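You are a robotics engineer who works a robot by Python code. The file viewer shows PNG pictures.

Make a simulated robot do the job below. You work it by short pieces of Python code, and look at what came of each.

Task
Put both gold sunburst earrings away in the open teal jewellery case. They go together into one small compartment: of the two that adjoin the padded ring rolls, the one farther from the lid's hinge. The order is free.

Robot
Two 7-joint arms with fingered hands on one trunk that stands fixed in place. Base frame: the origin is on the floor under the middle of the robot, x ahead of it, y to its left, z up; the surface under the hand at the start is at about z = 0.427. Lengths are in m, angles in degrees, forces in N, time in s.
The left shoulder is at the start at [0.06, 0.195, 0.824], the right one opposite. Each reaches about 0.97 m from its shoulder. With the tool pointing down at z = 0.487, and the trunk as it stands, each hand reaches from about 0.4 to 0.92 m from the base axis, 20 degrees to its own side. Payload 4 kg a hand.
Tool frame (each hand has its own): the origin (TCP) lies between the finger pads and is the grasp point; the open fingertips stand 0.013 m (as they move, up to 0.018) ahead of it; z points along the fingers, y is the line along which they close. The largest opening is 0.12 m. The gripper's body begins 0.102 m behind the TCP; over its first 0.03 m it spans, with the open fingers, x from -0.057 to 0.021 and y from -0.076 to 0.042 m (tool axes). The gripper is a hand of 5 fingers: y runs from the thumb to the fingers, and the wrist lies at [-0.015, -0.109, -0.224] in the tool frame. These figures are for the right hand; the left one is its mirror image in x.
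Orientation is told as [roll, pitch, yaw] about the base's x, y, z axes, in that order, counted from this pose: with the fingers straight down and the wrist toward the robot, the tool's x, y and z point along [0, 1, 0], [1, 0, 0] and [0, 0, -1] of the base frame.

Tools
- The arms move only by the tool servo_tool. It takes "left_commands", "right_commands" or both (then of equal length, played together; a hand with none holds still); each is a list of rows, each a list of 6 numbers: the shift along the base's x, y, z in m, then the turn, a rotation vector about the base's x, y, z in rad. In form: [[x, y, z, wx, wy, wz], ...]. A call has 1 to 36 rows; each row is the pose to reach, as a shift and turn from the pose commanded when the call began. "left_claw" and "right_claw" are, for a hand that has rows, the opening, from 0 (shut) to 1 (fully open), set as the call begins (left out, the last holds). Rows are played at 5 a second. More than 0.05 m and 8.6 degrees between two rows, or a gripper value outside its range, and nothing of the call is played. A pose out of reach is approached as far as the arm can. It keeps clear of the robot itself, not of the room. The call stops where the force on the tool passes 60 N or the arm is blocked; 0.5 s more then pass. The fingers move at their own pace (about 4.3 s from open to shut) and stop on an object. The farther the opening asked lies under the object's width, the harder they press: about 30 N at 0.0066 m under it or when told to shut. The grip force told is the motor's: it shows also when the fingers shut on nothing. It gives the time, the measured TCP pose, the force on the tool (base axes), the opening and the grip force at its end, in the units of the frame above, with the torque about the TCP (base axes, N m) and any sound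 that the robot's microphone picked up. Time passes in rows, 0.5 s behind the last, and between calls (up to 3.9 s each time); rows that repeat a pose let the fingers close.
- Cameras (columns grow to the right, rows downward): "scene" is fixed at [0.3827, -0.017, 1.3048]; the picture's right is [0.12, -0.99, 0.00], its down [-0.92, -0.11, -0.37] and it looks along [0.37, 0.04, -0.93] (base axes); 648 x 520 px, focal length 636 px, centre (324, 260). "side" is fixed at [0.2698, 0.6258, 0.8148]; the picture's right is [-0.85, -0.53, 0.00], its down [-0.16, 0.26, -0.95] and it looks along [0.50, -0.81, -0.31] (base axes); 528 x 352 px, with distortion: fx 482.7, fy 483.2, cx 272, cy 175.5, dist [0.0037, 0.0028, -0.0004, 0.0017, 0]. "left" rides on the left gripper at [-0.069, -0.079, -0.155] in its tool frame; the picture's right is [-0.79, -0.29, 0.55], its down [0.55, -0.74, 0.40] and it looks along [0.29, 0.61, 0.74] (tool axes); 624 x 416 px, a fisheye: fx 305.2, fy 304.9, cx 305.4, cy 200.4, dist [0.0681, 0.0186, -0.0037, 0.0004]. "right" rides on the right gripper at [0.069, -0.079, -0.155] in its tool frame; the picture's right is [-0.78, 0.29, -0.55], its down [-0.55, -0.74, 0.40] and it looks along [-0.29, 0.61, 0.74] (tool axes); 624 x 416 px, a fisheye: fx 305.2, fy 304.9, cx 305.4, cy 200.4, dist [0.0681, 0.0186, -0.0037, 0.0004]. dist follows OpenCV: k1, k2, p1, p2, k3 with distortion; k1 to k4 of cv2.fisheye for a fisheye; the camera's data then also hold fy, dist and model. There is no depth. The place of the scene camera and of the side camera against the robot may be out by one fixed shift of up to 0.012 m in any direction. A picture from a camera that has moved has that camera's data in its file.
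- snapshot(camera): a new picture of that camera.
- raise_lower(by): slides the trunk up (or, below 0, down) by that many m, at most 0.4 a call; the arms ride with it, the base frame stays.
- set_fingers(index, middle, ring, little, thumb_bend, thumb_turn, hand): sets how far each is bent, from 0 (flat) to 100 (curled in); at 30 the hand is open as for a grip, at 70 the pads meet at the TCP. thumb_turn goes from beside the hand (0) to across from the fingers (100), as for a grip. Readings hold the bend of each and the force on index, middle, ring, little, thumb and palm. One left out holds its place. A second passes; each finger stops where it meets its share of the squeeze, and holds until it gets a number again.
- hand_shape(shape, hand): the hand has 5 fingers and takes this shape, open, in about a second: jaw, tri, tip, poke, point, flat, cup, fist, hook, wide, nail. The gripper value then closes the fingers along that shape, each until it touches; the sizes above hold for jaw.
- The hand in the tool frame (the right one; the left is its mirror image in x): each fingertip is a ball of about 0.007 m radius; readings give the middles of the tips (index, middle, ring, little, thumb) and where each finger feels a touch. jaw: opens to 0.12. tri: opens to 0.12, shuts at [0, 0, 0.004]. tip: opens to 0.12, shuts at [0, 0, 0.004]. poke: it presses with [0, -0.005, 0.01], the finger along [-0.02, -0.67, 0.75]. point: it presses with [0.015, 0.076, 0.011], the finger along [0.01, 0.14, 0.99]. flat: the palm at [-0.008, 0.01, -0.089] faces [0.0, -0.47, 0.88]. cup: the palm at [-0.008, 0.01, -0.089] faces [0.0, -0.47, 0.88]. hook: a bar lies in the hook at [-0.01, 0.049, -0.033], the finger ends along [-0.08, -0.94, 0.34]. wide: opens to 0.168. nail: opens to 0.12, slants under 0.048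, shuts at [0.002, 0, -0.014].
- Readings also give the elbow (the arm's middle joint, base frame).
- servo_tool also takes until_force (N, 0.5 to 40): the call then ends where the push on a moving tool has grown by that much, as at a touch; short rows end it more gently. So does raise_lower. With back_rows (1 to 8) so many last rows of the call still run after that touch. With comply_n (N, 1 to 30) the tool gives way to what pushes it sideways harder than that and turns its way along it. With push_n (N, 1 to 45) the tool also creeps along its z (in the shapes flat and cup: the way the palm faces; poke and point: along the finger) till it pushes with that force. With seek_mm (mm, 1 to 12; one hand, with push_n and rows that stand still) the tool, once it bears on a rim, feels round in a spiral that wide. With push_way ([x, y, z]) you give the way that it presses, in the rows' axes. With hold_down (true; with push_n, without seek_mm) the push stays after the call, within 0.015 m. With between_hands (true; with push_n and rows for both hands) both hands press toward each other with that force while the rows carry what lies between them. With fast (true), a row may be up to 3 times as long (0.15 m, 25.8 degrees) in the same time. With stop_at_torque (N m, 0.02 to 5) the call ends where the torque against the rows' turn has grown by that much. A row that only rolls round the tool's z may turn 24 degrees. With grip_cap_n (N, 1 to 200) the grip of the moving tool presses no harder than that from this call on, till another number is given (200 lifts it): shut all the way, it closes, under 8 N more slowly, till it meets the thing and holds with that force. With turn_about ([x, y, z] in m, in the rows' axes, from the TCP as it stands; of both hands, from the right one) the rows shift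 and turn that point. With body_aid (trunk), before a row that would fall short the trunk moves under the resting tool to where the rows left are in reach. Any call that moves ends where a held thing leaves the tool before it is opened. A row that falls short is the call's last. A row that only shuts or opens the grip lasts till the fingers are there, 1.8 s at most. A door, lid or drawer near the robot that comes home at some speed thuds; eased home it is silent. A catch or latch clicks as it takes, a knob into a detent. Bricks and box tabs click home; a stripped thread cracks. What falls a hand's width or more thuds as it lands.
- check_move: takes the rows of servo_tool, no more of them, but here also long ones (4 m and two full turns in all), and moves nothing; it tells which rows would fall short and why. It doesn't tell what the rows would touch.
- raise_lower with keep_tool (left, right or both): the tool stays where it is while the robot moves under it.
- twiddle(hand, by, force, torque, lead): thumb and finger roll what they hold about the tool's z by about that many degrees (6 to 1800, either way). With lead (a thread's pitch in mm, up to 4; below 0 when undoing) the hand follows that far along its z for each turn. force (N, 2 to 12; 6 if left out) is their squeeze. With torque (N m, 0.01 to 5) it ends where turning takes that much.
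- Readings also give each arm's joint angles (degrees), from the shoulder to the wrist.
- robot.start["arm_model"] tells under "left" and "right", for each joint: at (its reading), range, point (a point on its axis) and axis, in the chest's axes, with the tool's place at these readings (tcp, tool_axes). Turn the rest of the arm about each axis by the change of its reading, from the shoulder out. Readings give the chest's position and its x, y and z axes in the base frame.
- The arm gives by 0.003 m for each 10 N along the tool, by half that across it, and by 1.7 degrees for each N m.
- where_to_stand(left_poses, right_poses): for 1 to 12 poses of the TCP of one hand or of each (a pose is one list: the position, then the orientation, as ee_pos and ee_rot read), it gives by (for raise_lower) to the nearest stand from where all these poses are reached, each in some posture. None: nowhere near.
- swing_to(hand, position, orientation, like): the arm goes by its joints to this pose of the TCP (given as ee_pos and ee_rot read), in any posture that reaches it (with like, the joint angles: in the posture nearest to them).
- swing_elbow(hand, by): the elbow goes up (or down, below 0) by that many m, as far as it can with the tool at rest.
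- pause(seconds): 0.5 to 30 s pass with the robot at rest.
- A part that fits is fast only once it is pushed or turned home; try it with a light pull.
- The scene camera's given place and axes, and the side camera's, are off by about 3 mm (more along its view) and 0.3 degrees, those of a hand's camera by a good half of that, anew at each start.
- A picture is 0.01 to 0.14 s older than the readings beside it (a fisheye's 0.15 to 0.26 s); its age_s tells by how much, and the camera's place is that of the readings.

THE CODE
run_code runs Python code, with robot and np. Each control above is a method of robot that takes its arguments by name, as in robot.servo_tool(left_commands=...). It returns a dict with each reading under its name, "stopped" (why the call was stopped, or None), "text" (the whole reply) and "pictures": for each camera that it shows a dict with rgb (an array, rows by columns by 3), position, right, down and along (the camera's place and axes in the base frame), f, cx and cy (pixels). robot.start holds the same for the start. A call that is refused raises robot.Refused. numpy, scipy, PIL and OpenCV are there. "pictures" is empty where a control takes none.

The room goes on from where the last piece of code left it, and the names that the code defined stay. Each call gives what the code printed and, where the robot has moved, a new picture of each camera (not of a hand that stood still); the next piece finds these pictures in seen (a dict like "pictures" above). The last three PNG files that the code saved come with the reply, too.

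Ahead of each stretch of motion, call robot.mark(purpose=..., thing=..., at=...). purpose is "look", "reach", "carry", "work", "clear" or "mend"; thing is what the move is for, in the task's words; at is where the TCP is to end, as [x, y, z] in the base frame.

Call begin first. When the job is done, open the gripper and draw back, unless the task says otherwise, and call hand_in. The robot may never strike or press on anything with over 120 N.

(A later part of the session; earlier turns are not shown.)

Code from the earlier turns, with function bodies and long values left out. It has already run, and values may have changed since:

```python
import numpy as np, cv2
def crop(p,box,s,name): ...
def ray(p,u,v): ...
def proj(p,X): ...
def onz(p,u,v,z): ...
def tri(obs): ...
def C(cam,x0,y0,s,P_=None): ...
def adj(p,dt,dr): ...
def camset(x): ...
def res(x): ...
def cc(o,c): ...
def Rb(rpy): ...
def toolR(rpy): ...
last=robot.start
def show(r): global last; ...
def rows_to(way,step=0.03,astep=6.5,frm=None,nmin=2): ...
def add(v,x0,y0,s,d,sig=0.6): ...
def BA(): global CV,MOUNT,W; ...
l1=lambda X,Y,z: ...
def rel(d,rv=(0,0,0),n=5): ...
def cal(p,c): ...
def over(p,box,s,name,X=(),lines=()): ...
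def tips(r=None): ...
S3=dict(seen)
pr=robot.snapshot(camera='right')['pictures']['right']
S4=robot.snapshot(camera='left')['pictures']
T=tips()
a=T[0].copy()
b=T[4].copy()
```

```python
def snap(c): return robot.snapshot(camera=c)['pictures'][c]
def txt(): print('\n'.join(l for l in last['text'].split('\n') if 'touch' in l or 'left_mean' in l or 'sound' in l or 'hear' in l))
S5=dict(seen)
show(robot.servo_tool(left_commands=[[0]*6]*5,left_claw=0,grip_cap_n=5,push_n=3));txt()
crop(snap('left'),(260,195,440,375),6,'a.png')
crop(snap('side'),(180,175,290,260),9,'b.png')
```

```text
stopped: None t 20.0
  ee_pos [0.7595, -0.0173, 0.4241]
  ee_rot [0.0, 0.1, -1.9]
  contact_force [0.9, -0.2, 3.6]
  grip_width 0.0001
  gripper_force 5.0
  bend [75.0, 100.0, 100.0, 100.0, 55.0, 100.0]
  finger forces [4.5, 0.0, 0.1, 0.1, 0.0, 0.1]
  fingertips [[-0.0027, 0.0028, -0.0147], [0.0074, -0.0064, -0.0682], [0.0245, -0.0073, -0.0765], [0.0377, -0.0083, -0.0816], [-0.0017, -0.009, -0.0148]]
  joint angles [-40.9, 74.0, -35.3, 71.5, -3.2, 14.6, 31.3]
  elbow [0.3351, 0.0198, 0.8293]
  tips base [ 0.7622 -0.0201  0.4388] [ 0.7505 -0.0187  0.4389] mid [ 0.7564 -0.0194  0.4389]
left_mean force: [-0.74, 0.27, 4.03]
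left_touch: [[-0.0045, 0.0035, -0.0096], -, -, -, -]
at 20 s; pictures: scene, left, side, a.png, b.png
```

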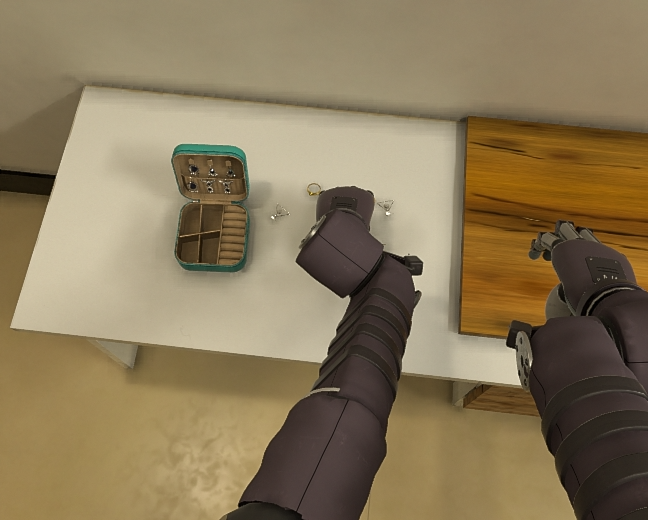

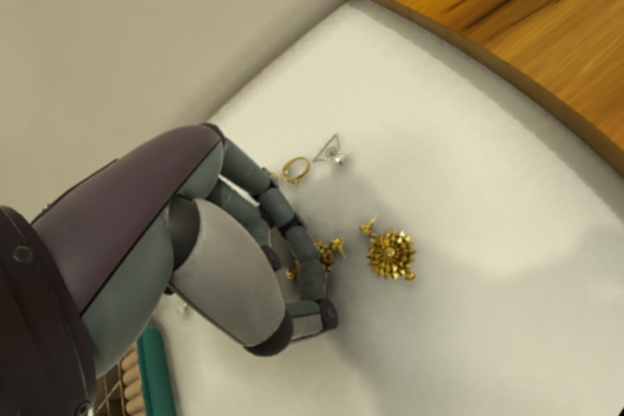

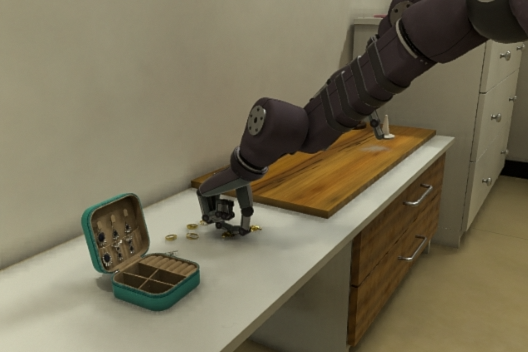

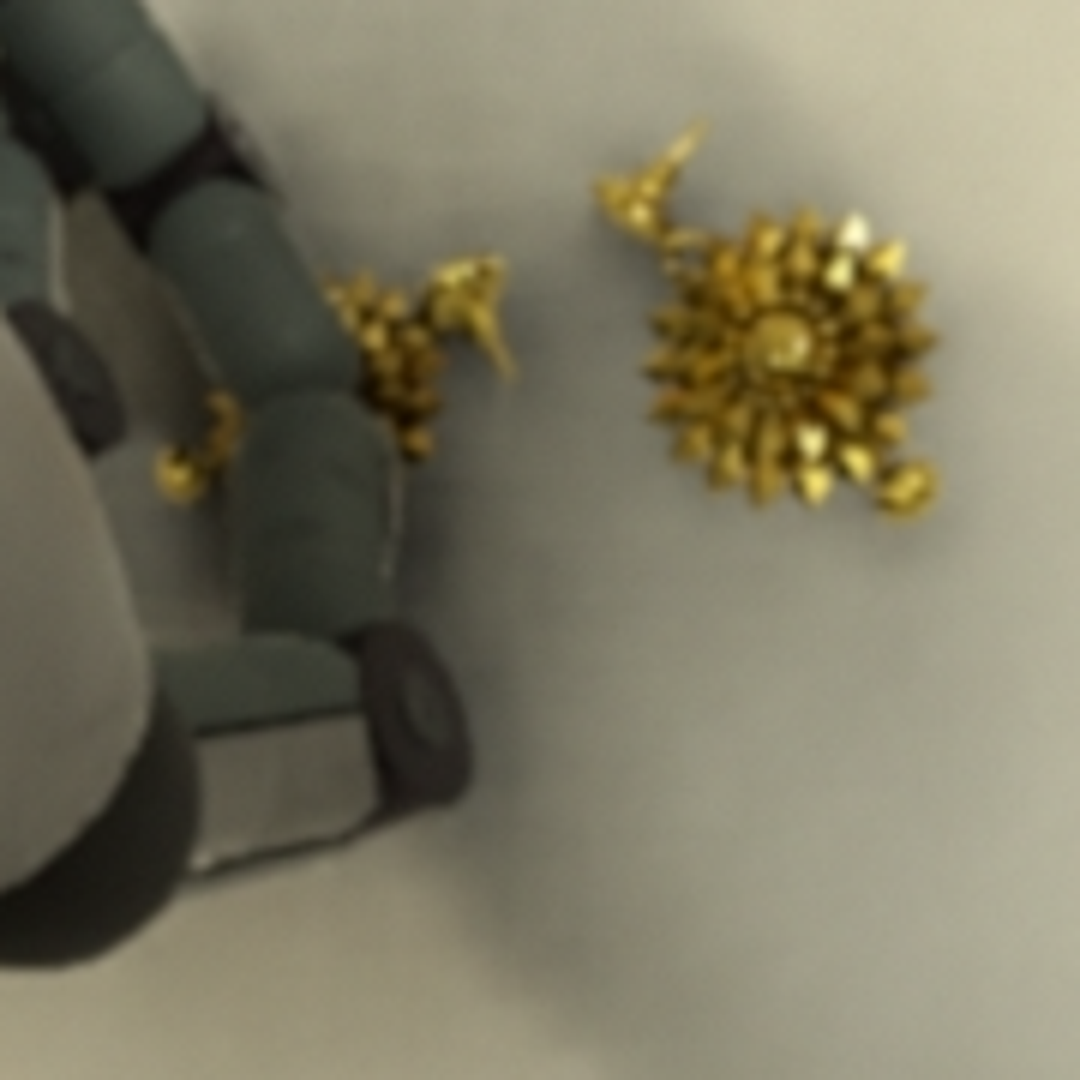

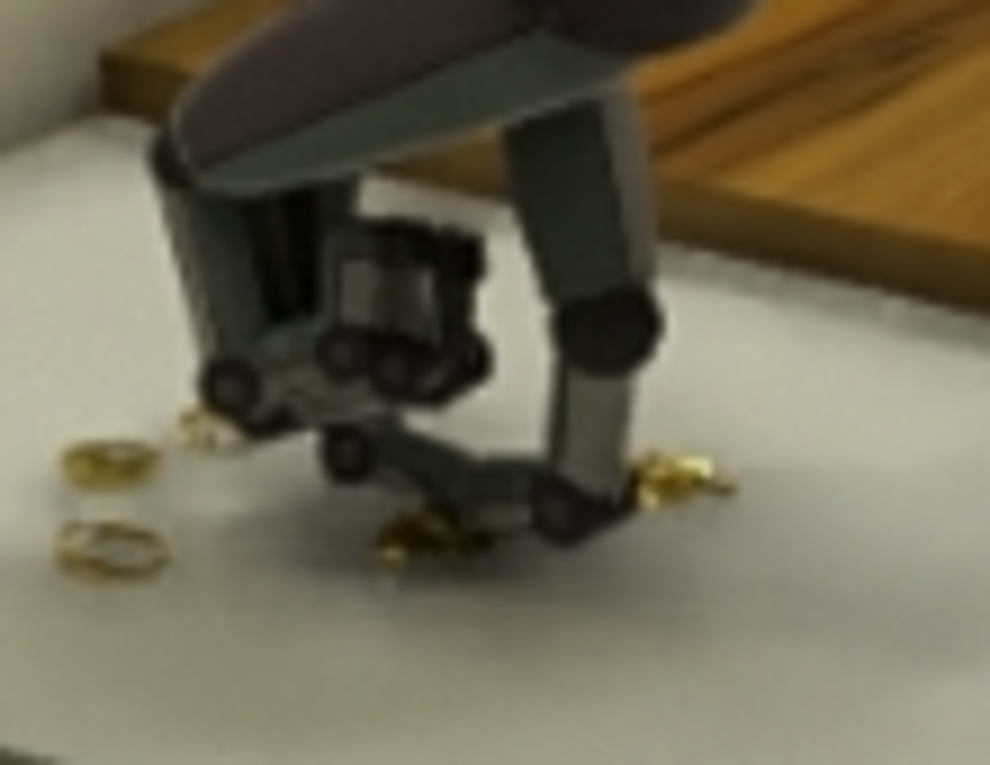

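```python
p=cal(seen['left'],'left')
g=lambda p,X,Y,z,x0=260,y0=195,s=6:onz(p,x0+X/s-.5,y0+Y/s-.5,z)
print('stud',g(p,466,290,0.4318),'post',g(p,511,378,0.434),'bead',g(p,180,475,0.4296),'B',g(p,790,355,0.4286))
robot.mark(purpose='mend',thing='first gold sunburst earring',at=[0.760,-0.034,0.430])
show(robot.servo_tool(left_commands=[[0,0,0.007,0,0,0]]))
robot.mark(purpose='reach',thing='first gold sunburst earring',at=[0.760,-0.034,0.430])
show(robot.servo_tool(left_commands=rows_to([[0.760,-0.0335,0.430,0,0,-1]],nmin=5),left_claw=0.22))
S6={c:snap(c) for c in('left','side','right')}
T=tips();a=T[0].copy();b=T[4].copy();a[2]=b[2]=0.433
over(cal(S6['left'],'left'),(240,195,400,355),7,'a.png',[T[0],T[4],(a+b)/2],[[a,b]])
crop(S6['side'],(195,190,285,255),11,'b.png')
crop(S6['right'],(75,70,175,170),9,'c.png')
```

```text
stud [ 0.763  -0.0374  0.4318] post [ 0.7514 -0.0384  0.434 ] bead [ 0.7645 -0.0003  0.4296] B [ 0.7409 -0.0608  0.4286]
stopped: stopped in row 1 (left hand): the held thing left the tool; the commanded pose is now the measured one t 21.1
  ee_pos [0.7588, -0.0165, 0.4302]
  ee_rot [0.1, 0.2, -2.0]
  contact_force [-0.5, 0.3, 0.4]
  grip_width 0.0001
  gripper_force 5.3
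  bend [75.0, 100.0, 100.0, 100.0, 57.0, 100.0]
  finger forces [0.0, 0.0, 0.1, 0.0, 0.0, 0.1]
  fingertips [[-0.0019, 0.0034, -0.0148], [0.0074, -0.0064, -0.0682], [0.0245, -0.0073, -0.0765], [0.0377, -0.0083, -0.0816], [-0.0023, -0.0082, -0.0137]]
  joint angles [-41.1, 73.4, -35.2, 71.5, -3.3, 15.3, 31.1]
  elbow [0.3344, 0.0198, 0.8325]
  tips base [ 0.7622 -0.0185  0.445 ] [ 0.7506 -0.0185  0.4439] mid [ 0.7564 -0.0185  0.4445]
stopped: None t 22.6
  ee_pos [0.7602, -0.0337, 0.4296]
  ee_rot [0.2, -0.2, -0.9]
  contact_force [-0.6, 0.5, 1.4]
  grip_width 0.0263
  gripper_force 0.1
  bend [70.0, 93.0, 95.0, 96.0, 50.0, 100.0]
  finger forces [0.0, 0.0, 0.1, 0.1, 0.0, 0.1]
  fingertips [[-0.0013, 0.0194, -0.0145], [0.0073, -0.0067, -0.0564], [0.0242, -0.0099, -0.0664], [0.0355, -0.0106, -0.0732], [-0.0007, -0.0206, -0.0145]]
  joint angles [-42.9, 75.5, -36.7, 69.5, -2.8, 16.6, 34.1]
  elbow [0.3289, 0.0095, 0.8214]
  tips base [ 0.7795 -0.0354  0.4442] [ 0.7395 -0.0341  0.444 ] mid [ 0.7595 -0.0347  0.4441]
at 23 s; pictures: scene, left, side, a.png, b.png, c.png
```

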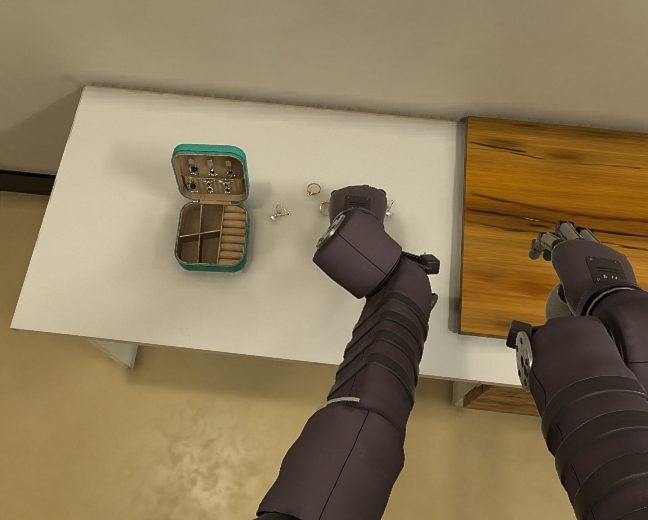

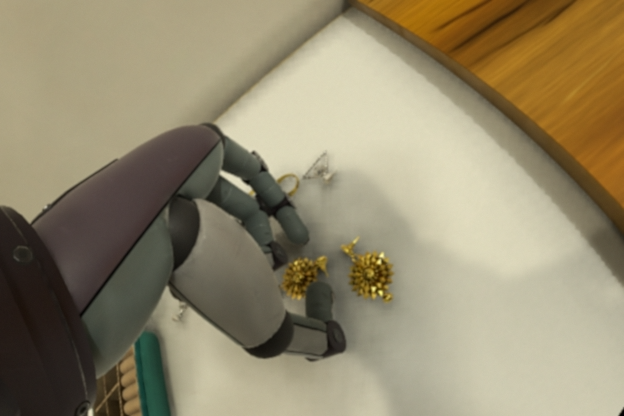

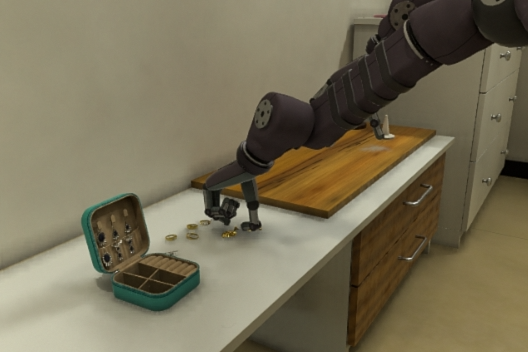

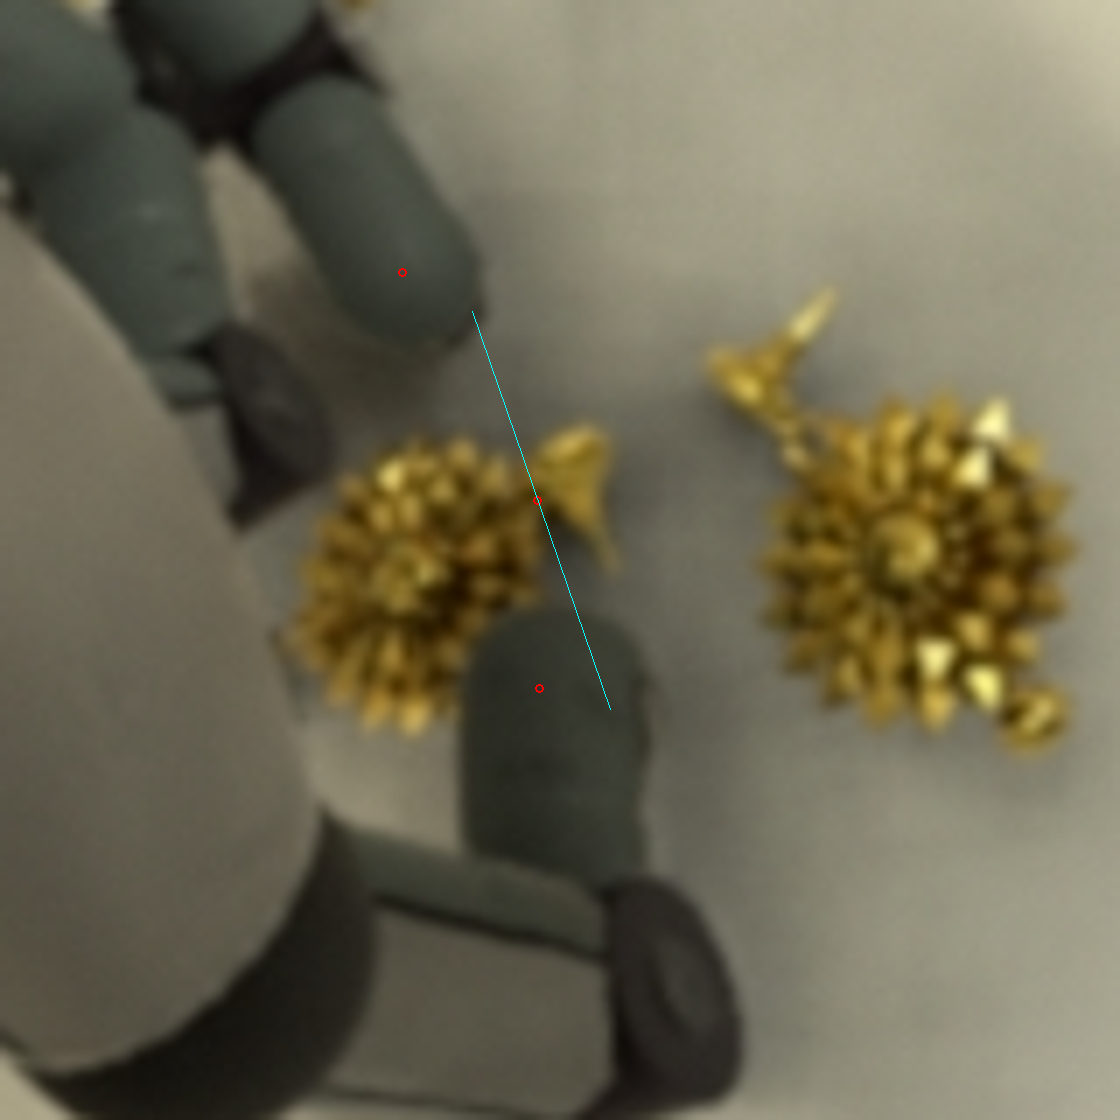

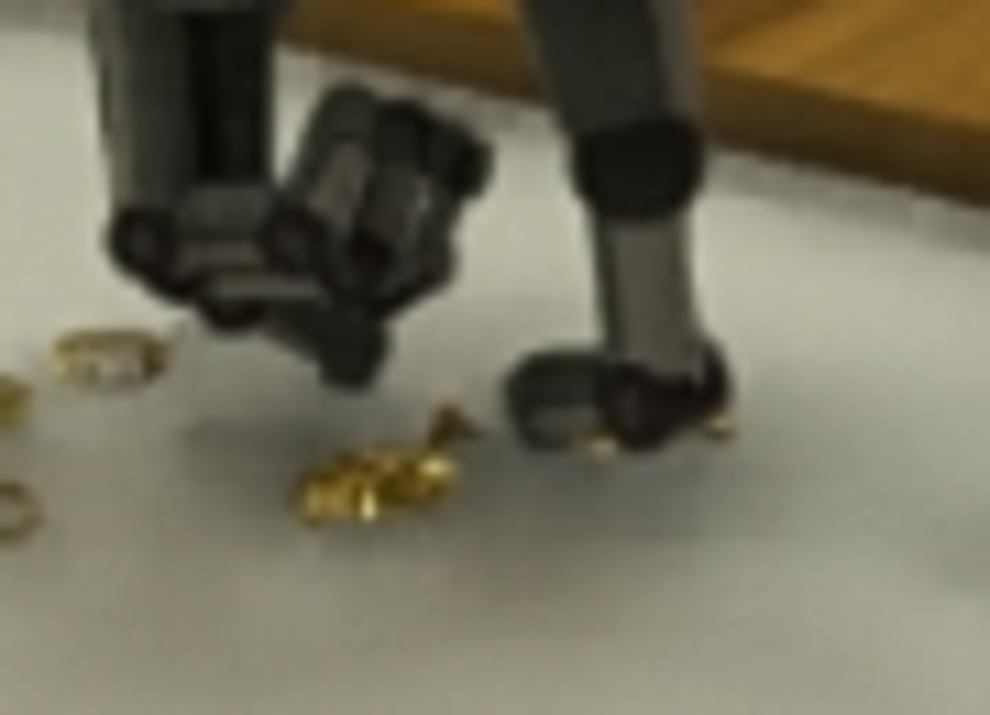

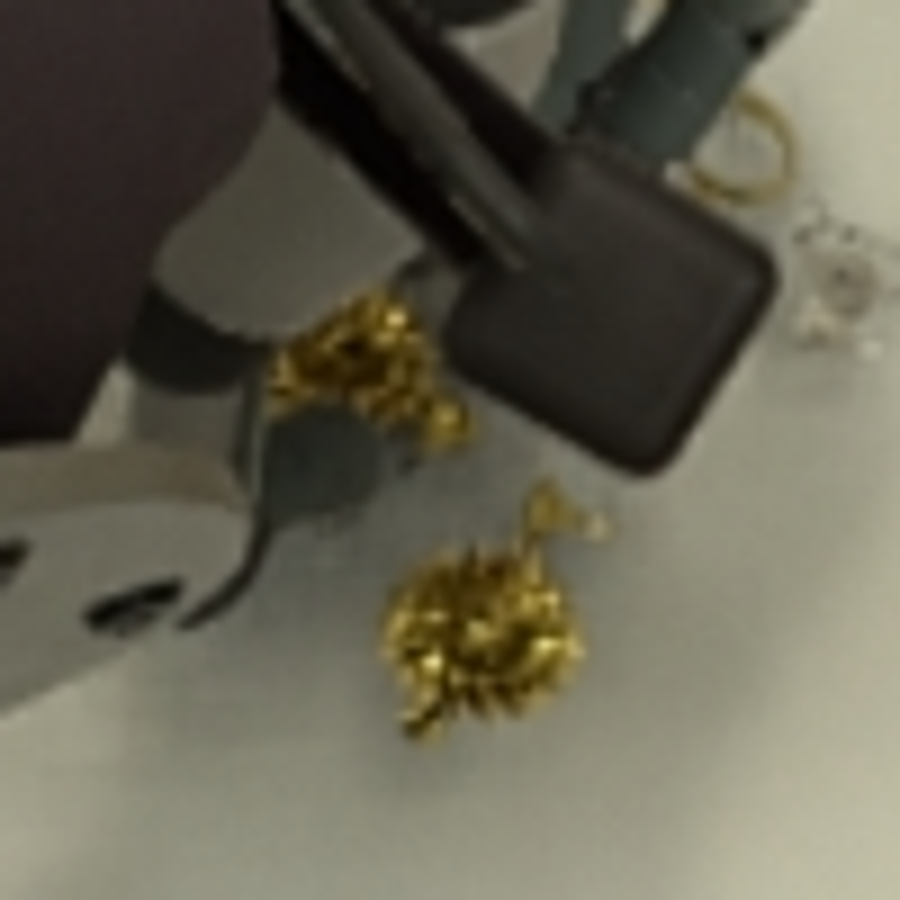

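```python
p=cal(S6['left'],'left');ps=cal(S6['side'],'side');prr=cal(S6['right'],'right')
L=lambda X,Y:(p,240+X/7-.5,195+Y/7-.5); Sd=lambda X,Y:(ps,195+X/11-.5,190+Y/11-.5); Rr=lambda X,Y:(prr,75+X/9-.5,70+Y/9-.5)
for z in(0.430,0.4318,0.4335):
    print(z,'stud',onz(*L(572,460),z),'post',onz(*L(614,570),z),'A',onz(*L(420,585),z-0.003),'B',onz(*L(918,560),z-0.003))
print('stud',*tri([L(572,460),Sd(447,425),Rr(447,423)]))
print('post',*tri([L(614,570),Sd(487,430),Rr(405,465)]))
print('A',*tri([L(420,585),Sd(380,483),Rr(352,355)]))
print('idx',*tri([L(412,283),Sd(352,345)]),'th',*tri([L(553,697),Sd(552,397),Rr(330,460)]))
```

```text
0.43 stud [ 0.7627 -0.0378  0.43  ] post [ 0.7516 -0.0377  0.43  ] A [ 0.7617 -0.0181  0.427 ] B [ 0.7396 -0.0611  0.427 ]
0.4318 stud [ 0.7617 -0.0386  0.4318] post [ 0.7507 -0.0384  0.4318] A [ 0.7607 -0.019   0.4288] B [ 0.7389 -0.0616  0.4288]
0.4335 stud [ 0.7608 -0.0393  0.4335] post [ 0.7499 -0.0392  0.4335] A [ 0.7598 -0.02    0.4305] B [ 0.7383 -0.0621  0.4305]
stud [ 0.7633 -0.037   0.4309] [0.0013, 0.0004, 0.001]
post [ 0.7535 -0.037   0.4315] [0.0025, 0.0018, 0.0007]
A [ 0.7636 -0.018   0.4278] [0.0021, 0.0002, 0.002]
idx [ 0.7806 -0.0344  0.4421] [0.001, 0.001] th [ 0.7398 -0.0342  0.4431] [0.001, 0.0002, 0.0012]
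at 23 s; pictures: none, as the robot has not moved
```

```python
robot.mark(purpose='reach',thing='first gold sunburst earring',at=[0.760,-0.0357,0.421])
show(robot.servo_tool(left_commands=[[0.0003,-0.0017,-0.002,0,0,0]]+[[0.0003,-0.0017,-0.004,0,0,0]]*8,push_n=2.5));txt()
S7=snap('left')
T=tips();a=T[0].copy();b=T[4].copy();a[2]=b[2]=0.4318
over(cal(S7,'left'),(240,195,400,355),7,'a.png',[T[0],T[4],(a+b)/2],[[a,b]])
```

```text
stopped: None t 24.5
  ee_pos [0.7608, -0.0375, 0.4197]
  ee_rot [0.2, -0.2, -0.9]
  contact_force [-1.0, 0.5, 2.6]
  grip_width 0.0267
  gripper_force 0.0
  bend [70.0, 93.0, 95.0, 96.0, 50.0, 100.0]
  finger forces [0.1, 0.0, 0.1, 0.0, 3.0, 0.0]
  fingertips [[-0.0013, 0.0194, -0.0145], [0.0073, -0.0067, -0.0564], [0.0242, -0.0099, -0.0664], [0.0355, -0.0106, -0.0732], [-0.0007, -0.0206, -0.0145]]
  joint angles [-42.6, 76.7, -36.7, 68.9, -2.8, 16.2, 34.5]
  elbow [0.3311, 0.0052, 0.8186]
  tips base [ 0.7801 -0.0392  0.4343] [ 0.7401 -0.0379  0.4341] mid [ 0.7601 -0.0385  0.4342]
left_mean force: [-0.2, 0.27, 1.22]
left_touch: [-, -, -, -, [0.0019, -0.0174, -0.0059]]
at 25 s; pictures: scene, left, side, a.png
```

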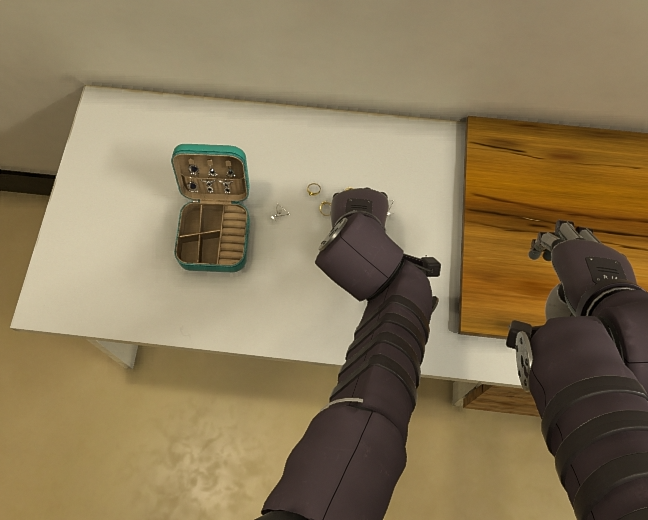

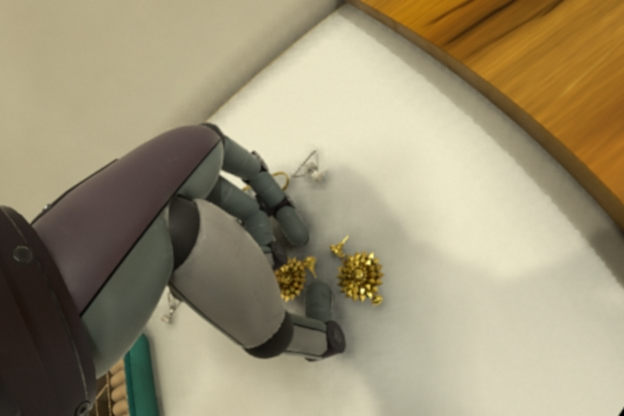

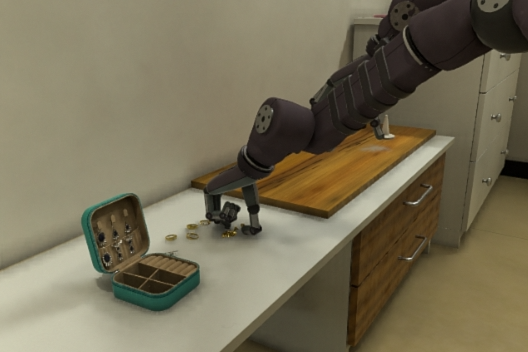

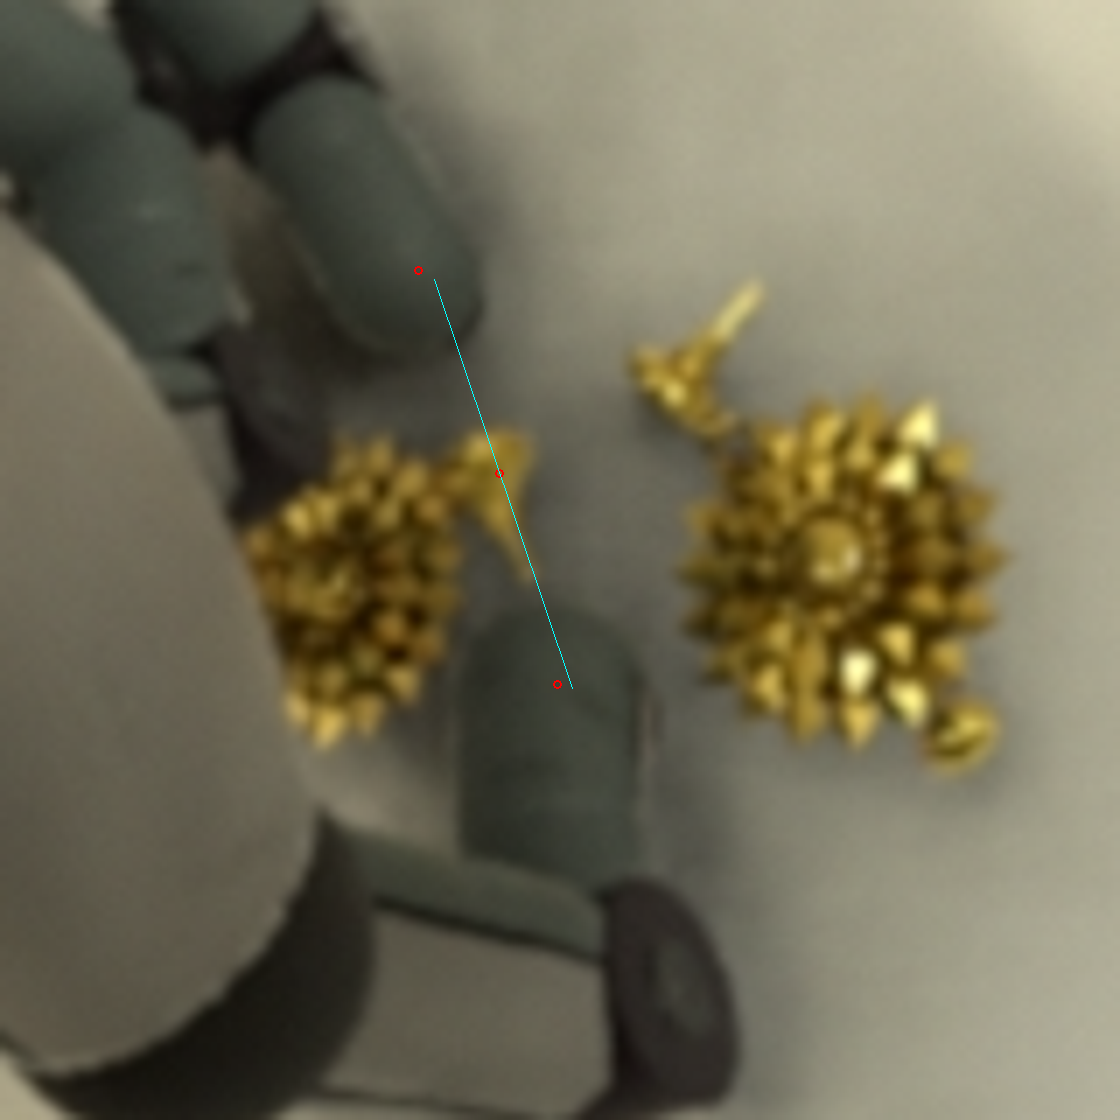

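```python
show(robot.servo_tool(left_commands=[[0]*6]*3,left_claw=0,grip_cap_n=4,push_n=2));txt()
S8={c:snap(c) for c in('left','side')}
crop(S8['left'],(240,195,400,355),7,'a.png')
crop(S8['side'],(195,190,285,255),11,'b.png')
```

```text
stopped: None t 26.4
  ee_pos [0.7605, -0.0375, 0.4199]
  ee_rot [0.2, -0.2, -0.9]
  contact_force [-0.8, 0.2, 2.0]
  grip_width 0.0053
  gripper_force 3.8
  bend [74.0, 97.0, 99.0, 99.0, 53.0, 100.0]
  finger forces [6.2, 0.1, 0.0, 0.0, 8.0, 0.0]
  fingertips [[-0.0034, 0.0085, -0.0128], [0.0085, -0.0071, -0.0644], [0.0245, -0.0089, -0.0727], [0.0377, -0.01, -0.0793], [-0.0021, -0.0133, -0.0143]]
  joint angles [-42.8, 76.7, -36.8, 69.1, -2.7, 16.1, 34.6]
  elbow [0.331, 0.0054, 0.8164]
  tips base [ 0.7689 -0.0411  0.4327] [ 0.7471 -0.0394  0.4341] mid [ 0.758  -0.0403  0.4334]
left_mean force: [0.25, 0.07, 1.69]
left_touch: [[-0.0001, 0.0071, -0.0067], -, -, -, [-0.0005, -0.0091, -0.0064]]
at 26 s; pictures: scene, left, side, a.png, b.png
```

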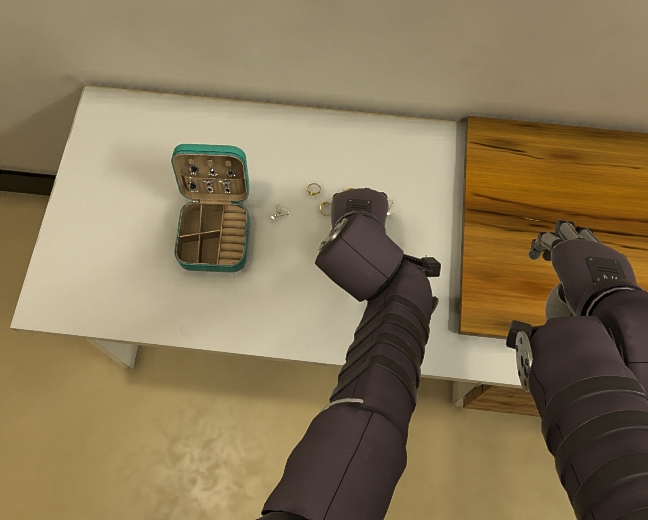

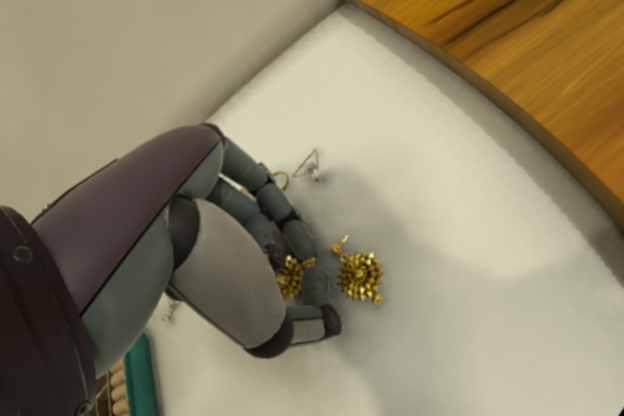

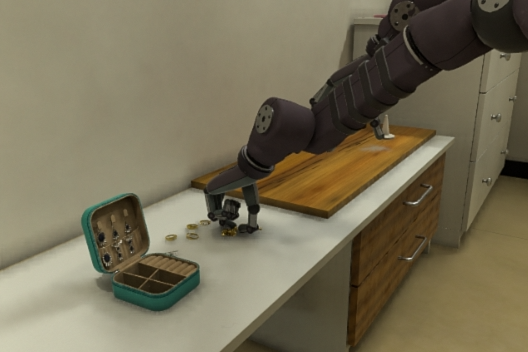

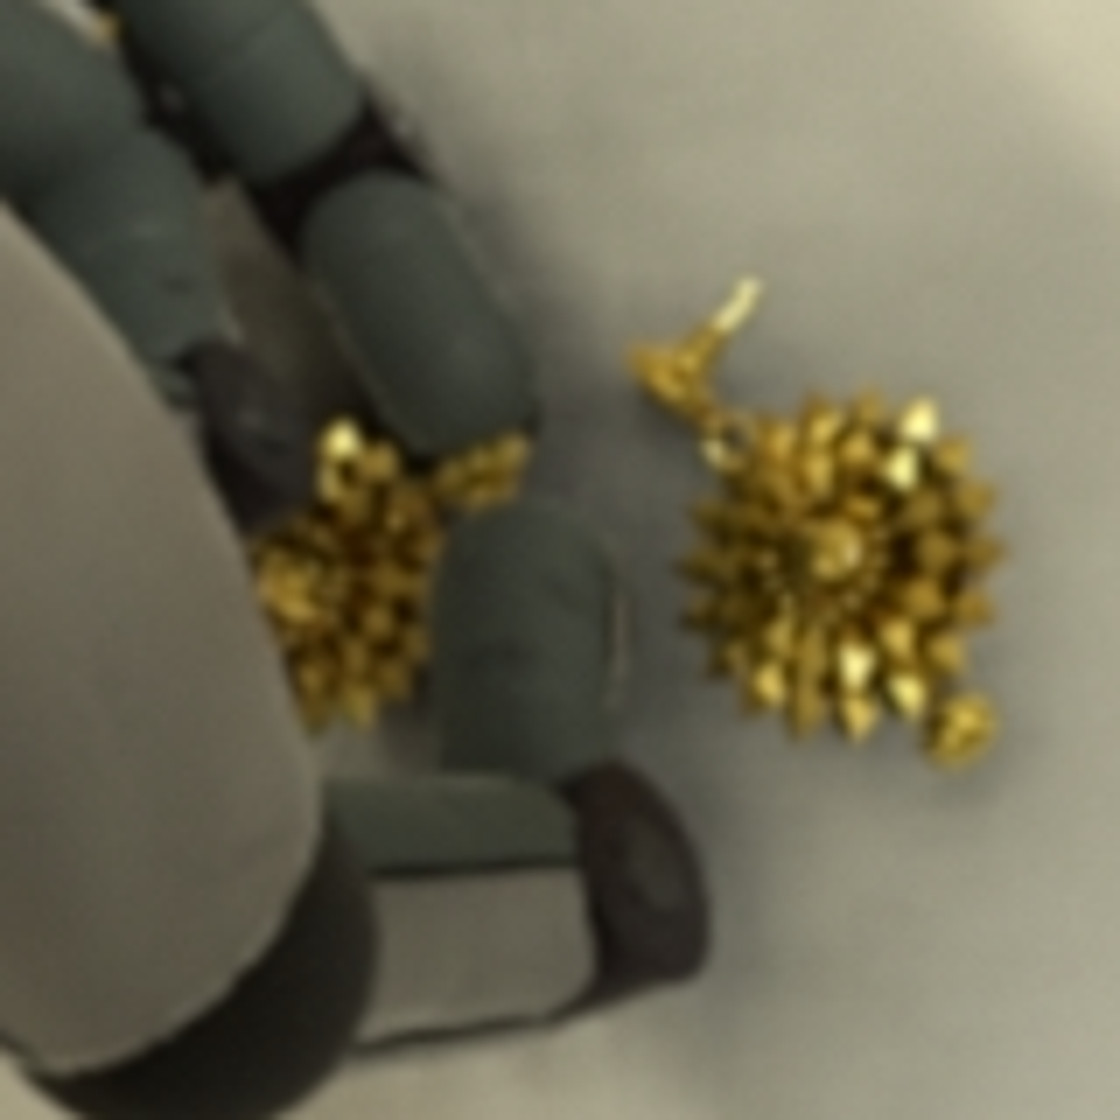

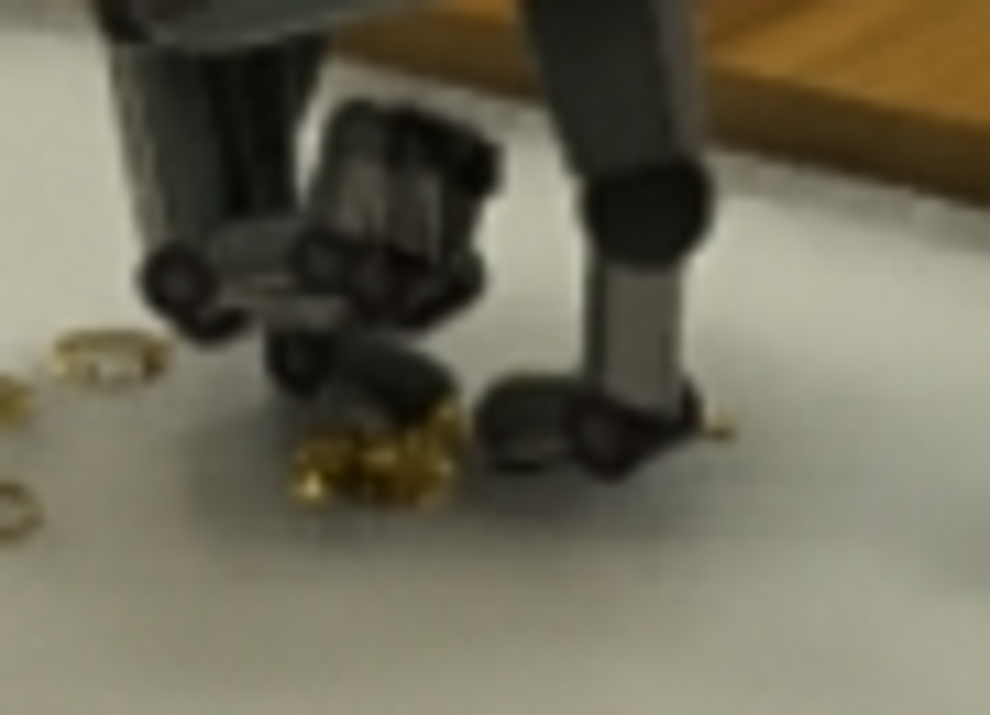

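```python
robot.mark(purpose='carry',thing='first gold sunburst earring',at=[0.7605,-0.0375,0.455])
show(robot.servo_tool(left_commands=[[0,0,z,0,0,0] for z in(0.004,0.011,0.019,0.027,0.035)]));txt()
S9={c:snap(c) for c in('left','side','right')}
crop(S9['left'],(240,195,400,355),7,'a.png')
crop(S9['side'],(195,180,285,250),11,'b.png')
crop(S9['right'],(65,50,185,170),8,'c.png')
```

```text
stopped: None t 27.8
  ee_pos [0.7604, -0.0368, 0.4537]
  ee_rot [0.2, -0.2, -0.9]
  contact_force [-0.2, 0.9, -0.3]
  grip_width 0.005
  gripper_force 3.8
  bend [74.0, 98.0, 100.0, 100.0, 53.0, 100.0]
  finger forces [3.8, 0.1, 0.1, 0.0, 7.5, 0.0]
  fingertips [[-0.0034, 0.0085, -0.0128], [0.0084, -0.0062, -0.0665], [0.0235, -0.0079, -0.0753], [0.0383, -0.0089, -0.0812], [-0.0021, -0.0133, -0.0143]]
  joint angles [-43.6, 73.0, -36.7, 69.8, -3.2, 18.7, 33.4]
  elbow [0.3273, 0.008, 0.8387]
  tips base [ 0.7688 -0.0404  0.4665] [ 0.747  -0.0387  0.4679] mid [ 0.7579 -0.0396  0.4672]
left_touch: [[0.0006, 0.0032, -0.0074], -, -, -, [-0.0004, -0.0095, -0.0069]]
at 28 s; pictures: scene, left, side, a.png, b.png, c.png
```

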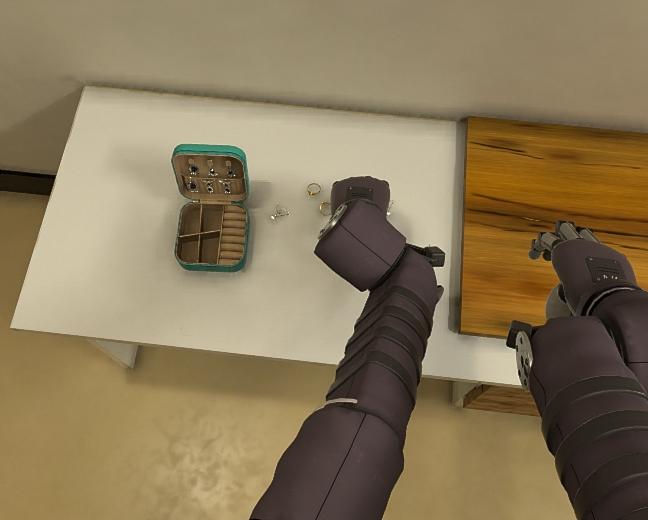

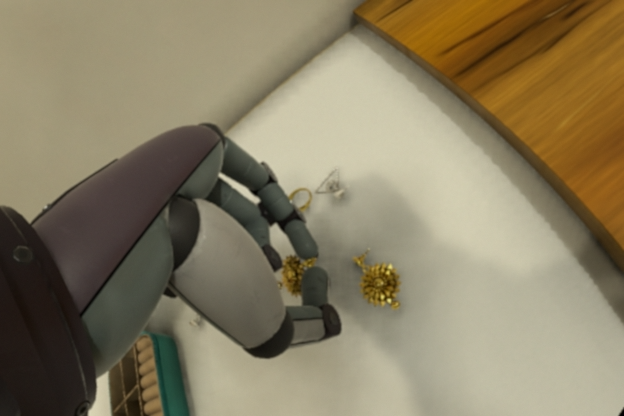

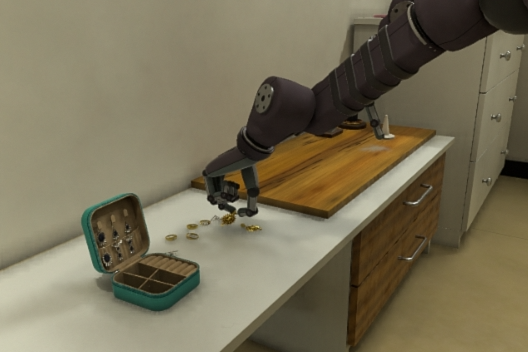

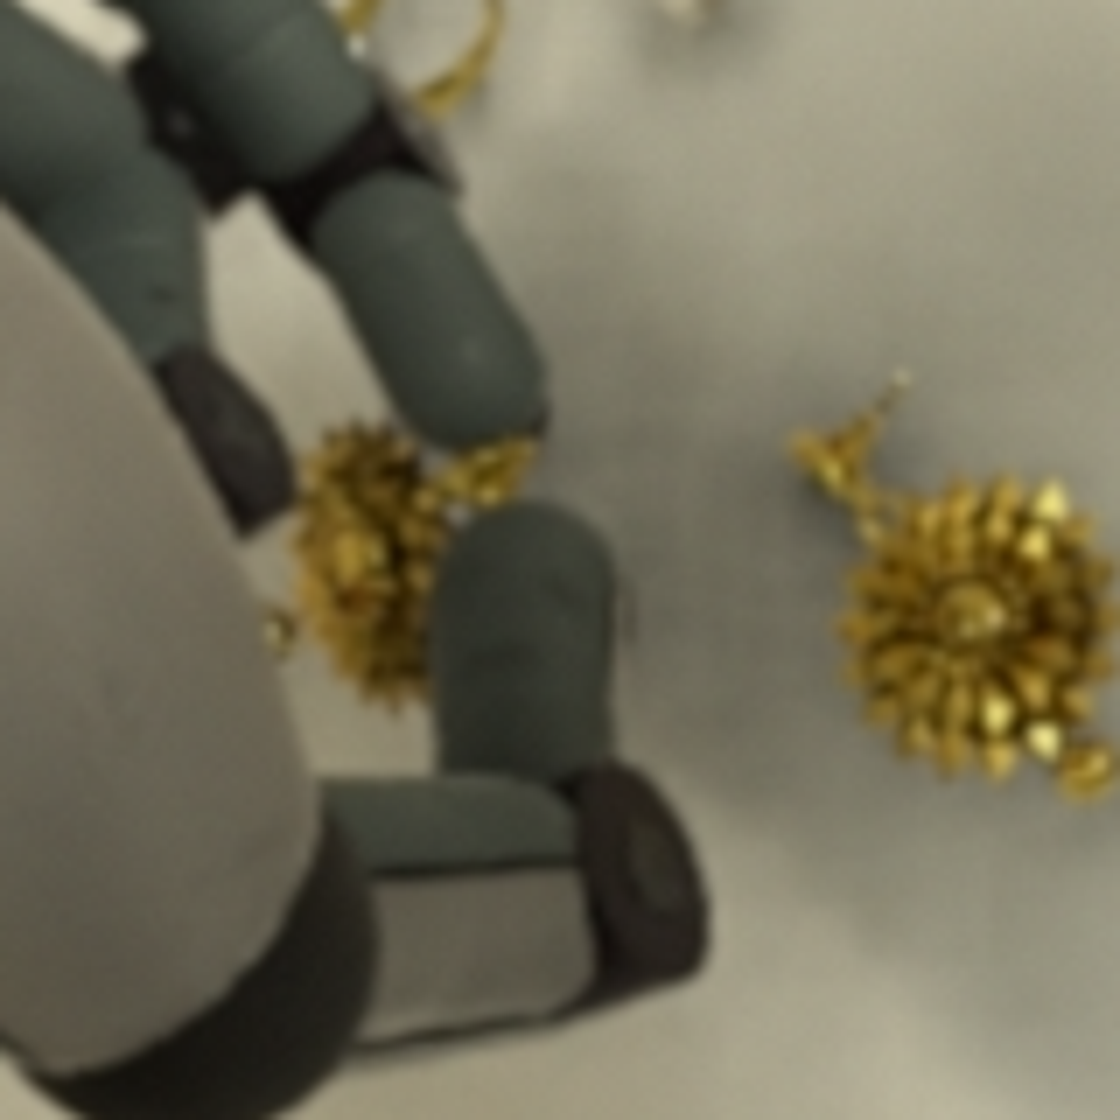

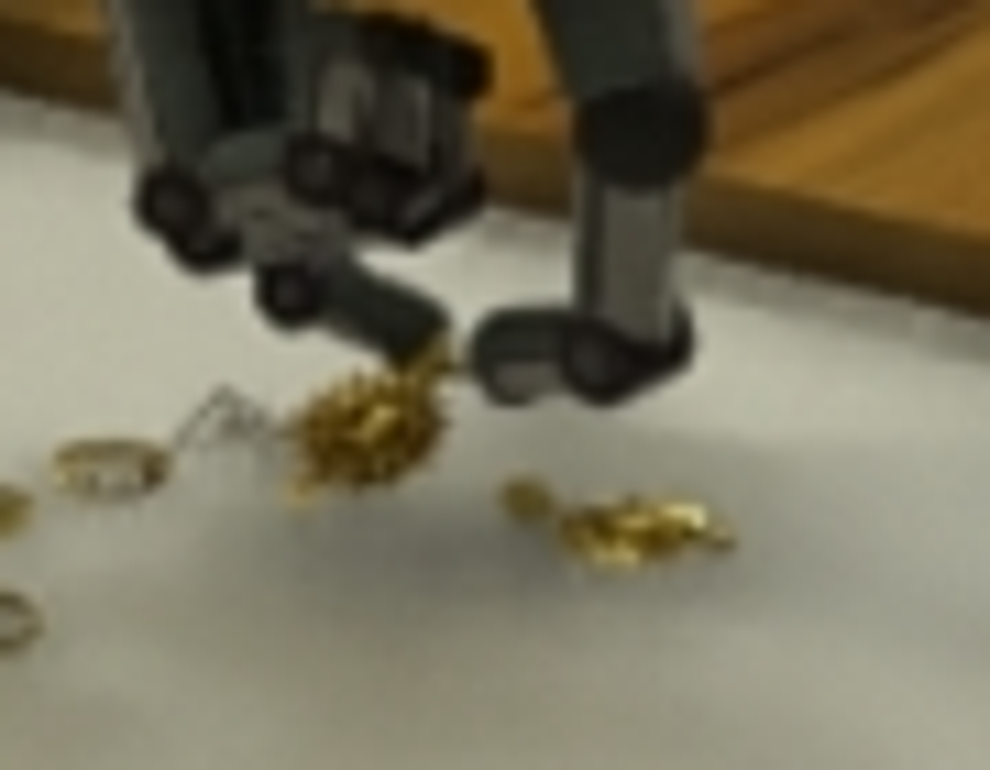

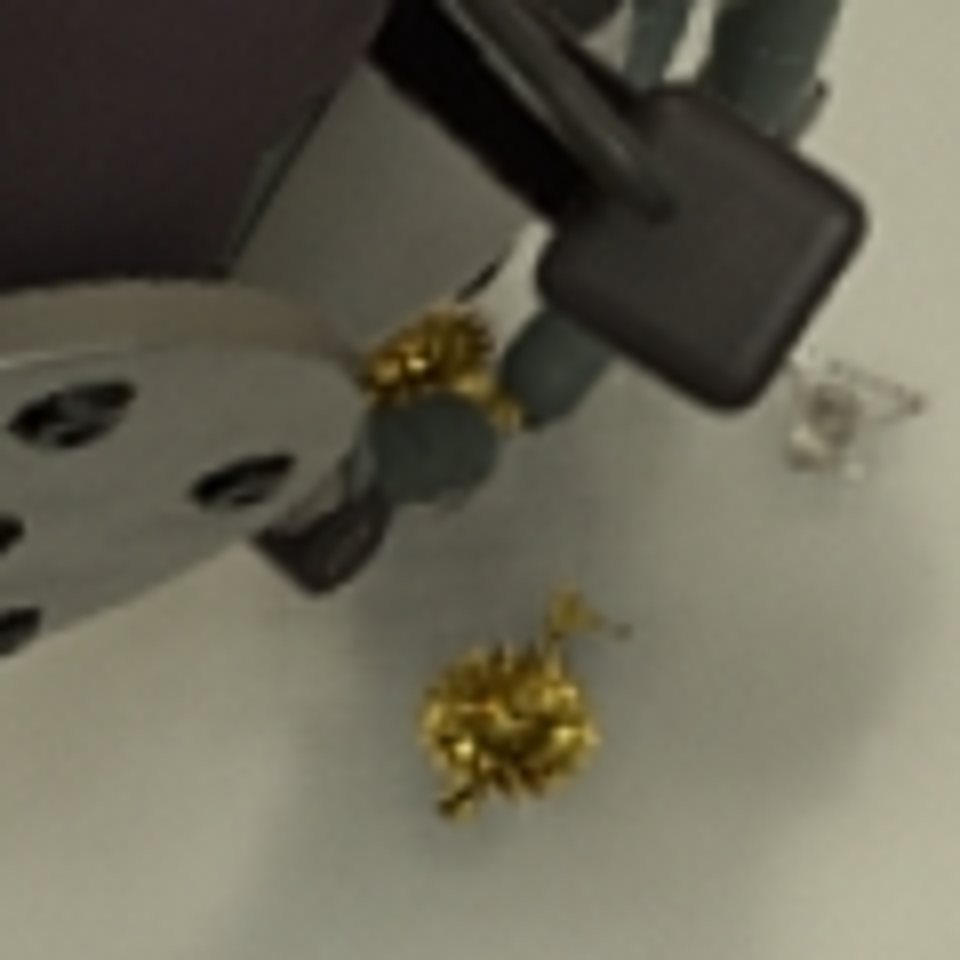

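```python
p=cal(S9['left'],'left');ps=cal(S9['side'],'side')
L=lambda X,Y:(p,240+X/7-.5,195+Y/7-.5); Sd=lambda X,Y:(ps,195+X/11-.5,180+Y/11-.5)
RT=toolR(last['left_ee_rot']);pt=np.array(last['left_ee_pos'])
E={}
for n,o in {'stud':[L(488,468),Sd(432,358)],'disc':[L(378,565),Sd(368,428)],'bead':[L(272,634),Sd(300,492)],'idx':[L(478,378),Sd(412,328)],'th':[L(524,588),Sd(515,355)]}.items():
    X,e=tri(o);E[n]=RT.T@(X-pt);print(n,X,e,'tool',E[n])
d=E['bead']-E['stud'];print(np.linalg.norm(d),np.degrees(np.arcsin(d[2]/np.linalg.norm(d))),np.degrees(np.arctan2(d[1],d[0])))
rows=rows_to([[0.745,0.02,0.485,0,0,-22],[0.712,0.14,0.492,0,0,-68],[0.705,0.186,0.478,0,0,-85]],step=0.025,astep=6)
print(len(rows),robot.check_move(left_commands=rows)['text'])
print(robot.check_move(left_commands=rows+[rows_to([[0.71,0.186,0.445,0,0,-90]])[-1]])['text'])
```

```text
stud [ 0.7639 -0.036   0.4629] [0.0012, 0.0012] tool [ 0.0009  0.0035 -0.0092]
disc [ 0.7652 -0.0193  0.4561] [0.0011, 0.0011] tool [ 0.0176  0.0045 -0.0023]
bead [ 0.7675 -0.003   0.4504] [0.0007, 0.0007] tool [0.0339 0.0065 0.0034]
idx [ 0.7703 -0.0393  0.4657] [0.0013, 0.0013] tool [-0.0023  0.01   -0.012 ]
th [ 0.7492 -0.0377  0.4668] [0.0, 0.0] tool [-0.0011 -0.0111 -0.0132]
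0.03542234008862672 20.827568412318918 5.270228076447386
18 every row is in reach
left fingertips at the last pose, as now bent (base frame): [[0.703, 0.178, 0.492], [0.713, 0.193, 0.545], [0.728, 0.196, 0.553], [0.742, 0.198, 0.56], [0.702, 0.199, 0.493]]
every row is in reach
left fingertips at the last pose, as now bent (base frame): [[0.707, 0.178, 0.459], [0.718, 0.192, 0.512], [0.734, 0.194, 0.52], [0.748, 0.195, 0.527], [0.708, 0.199, 0.46]]
at 28 s; pictures: scene, side
```

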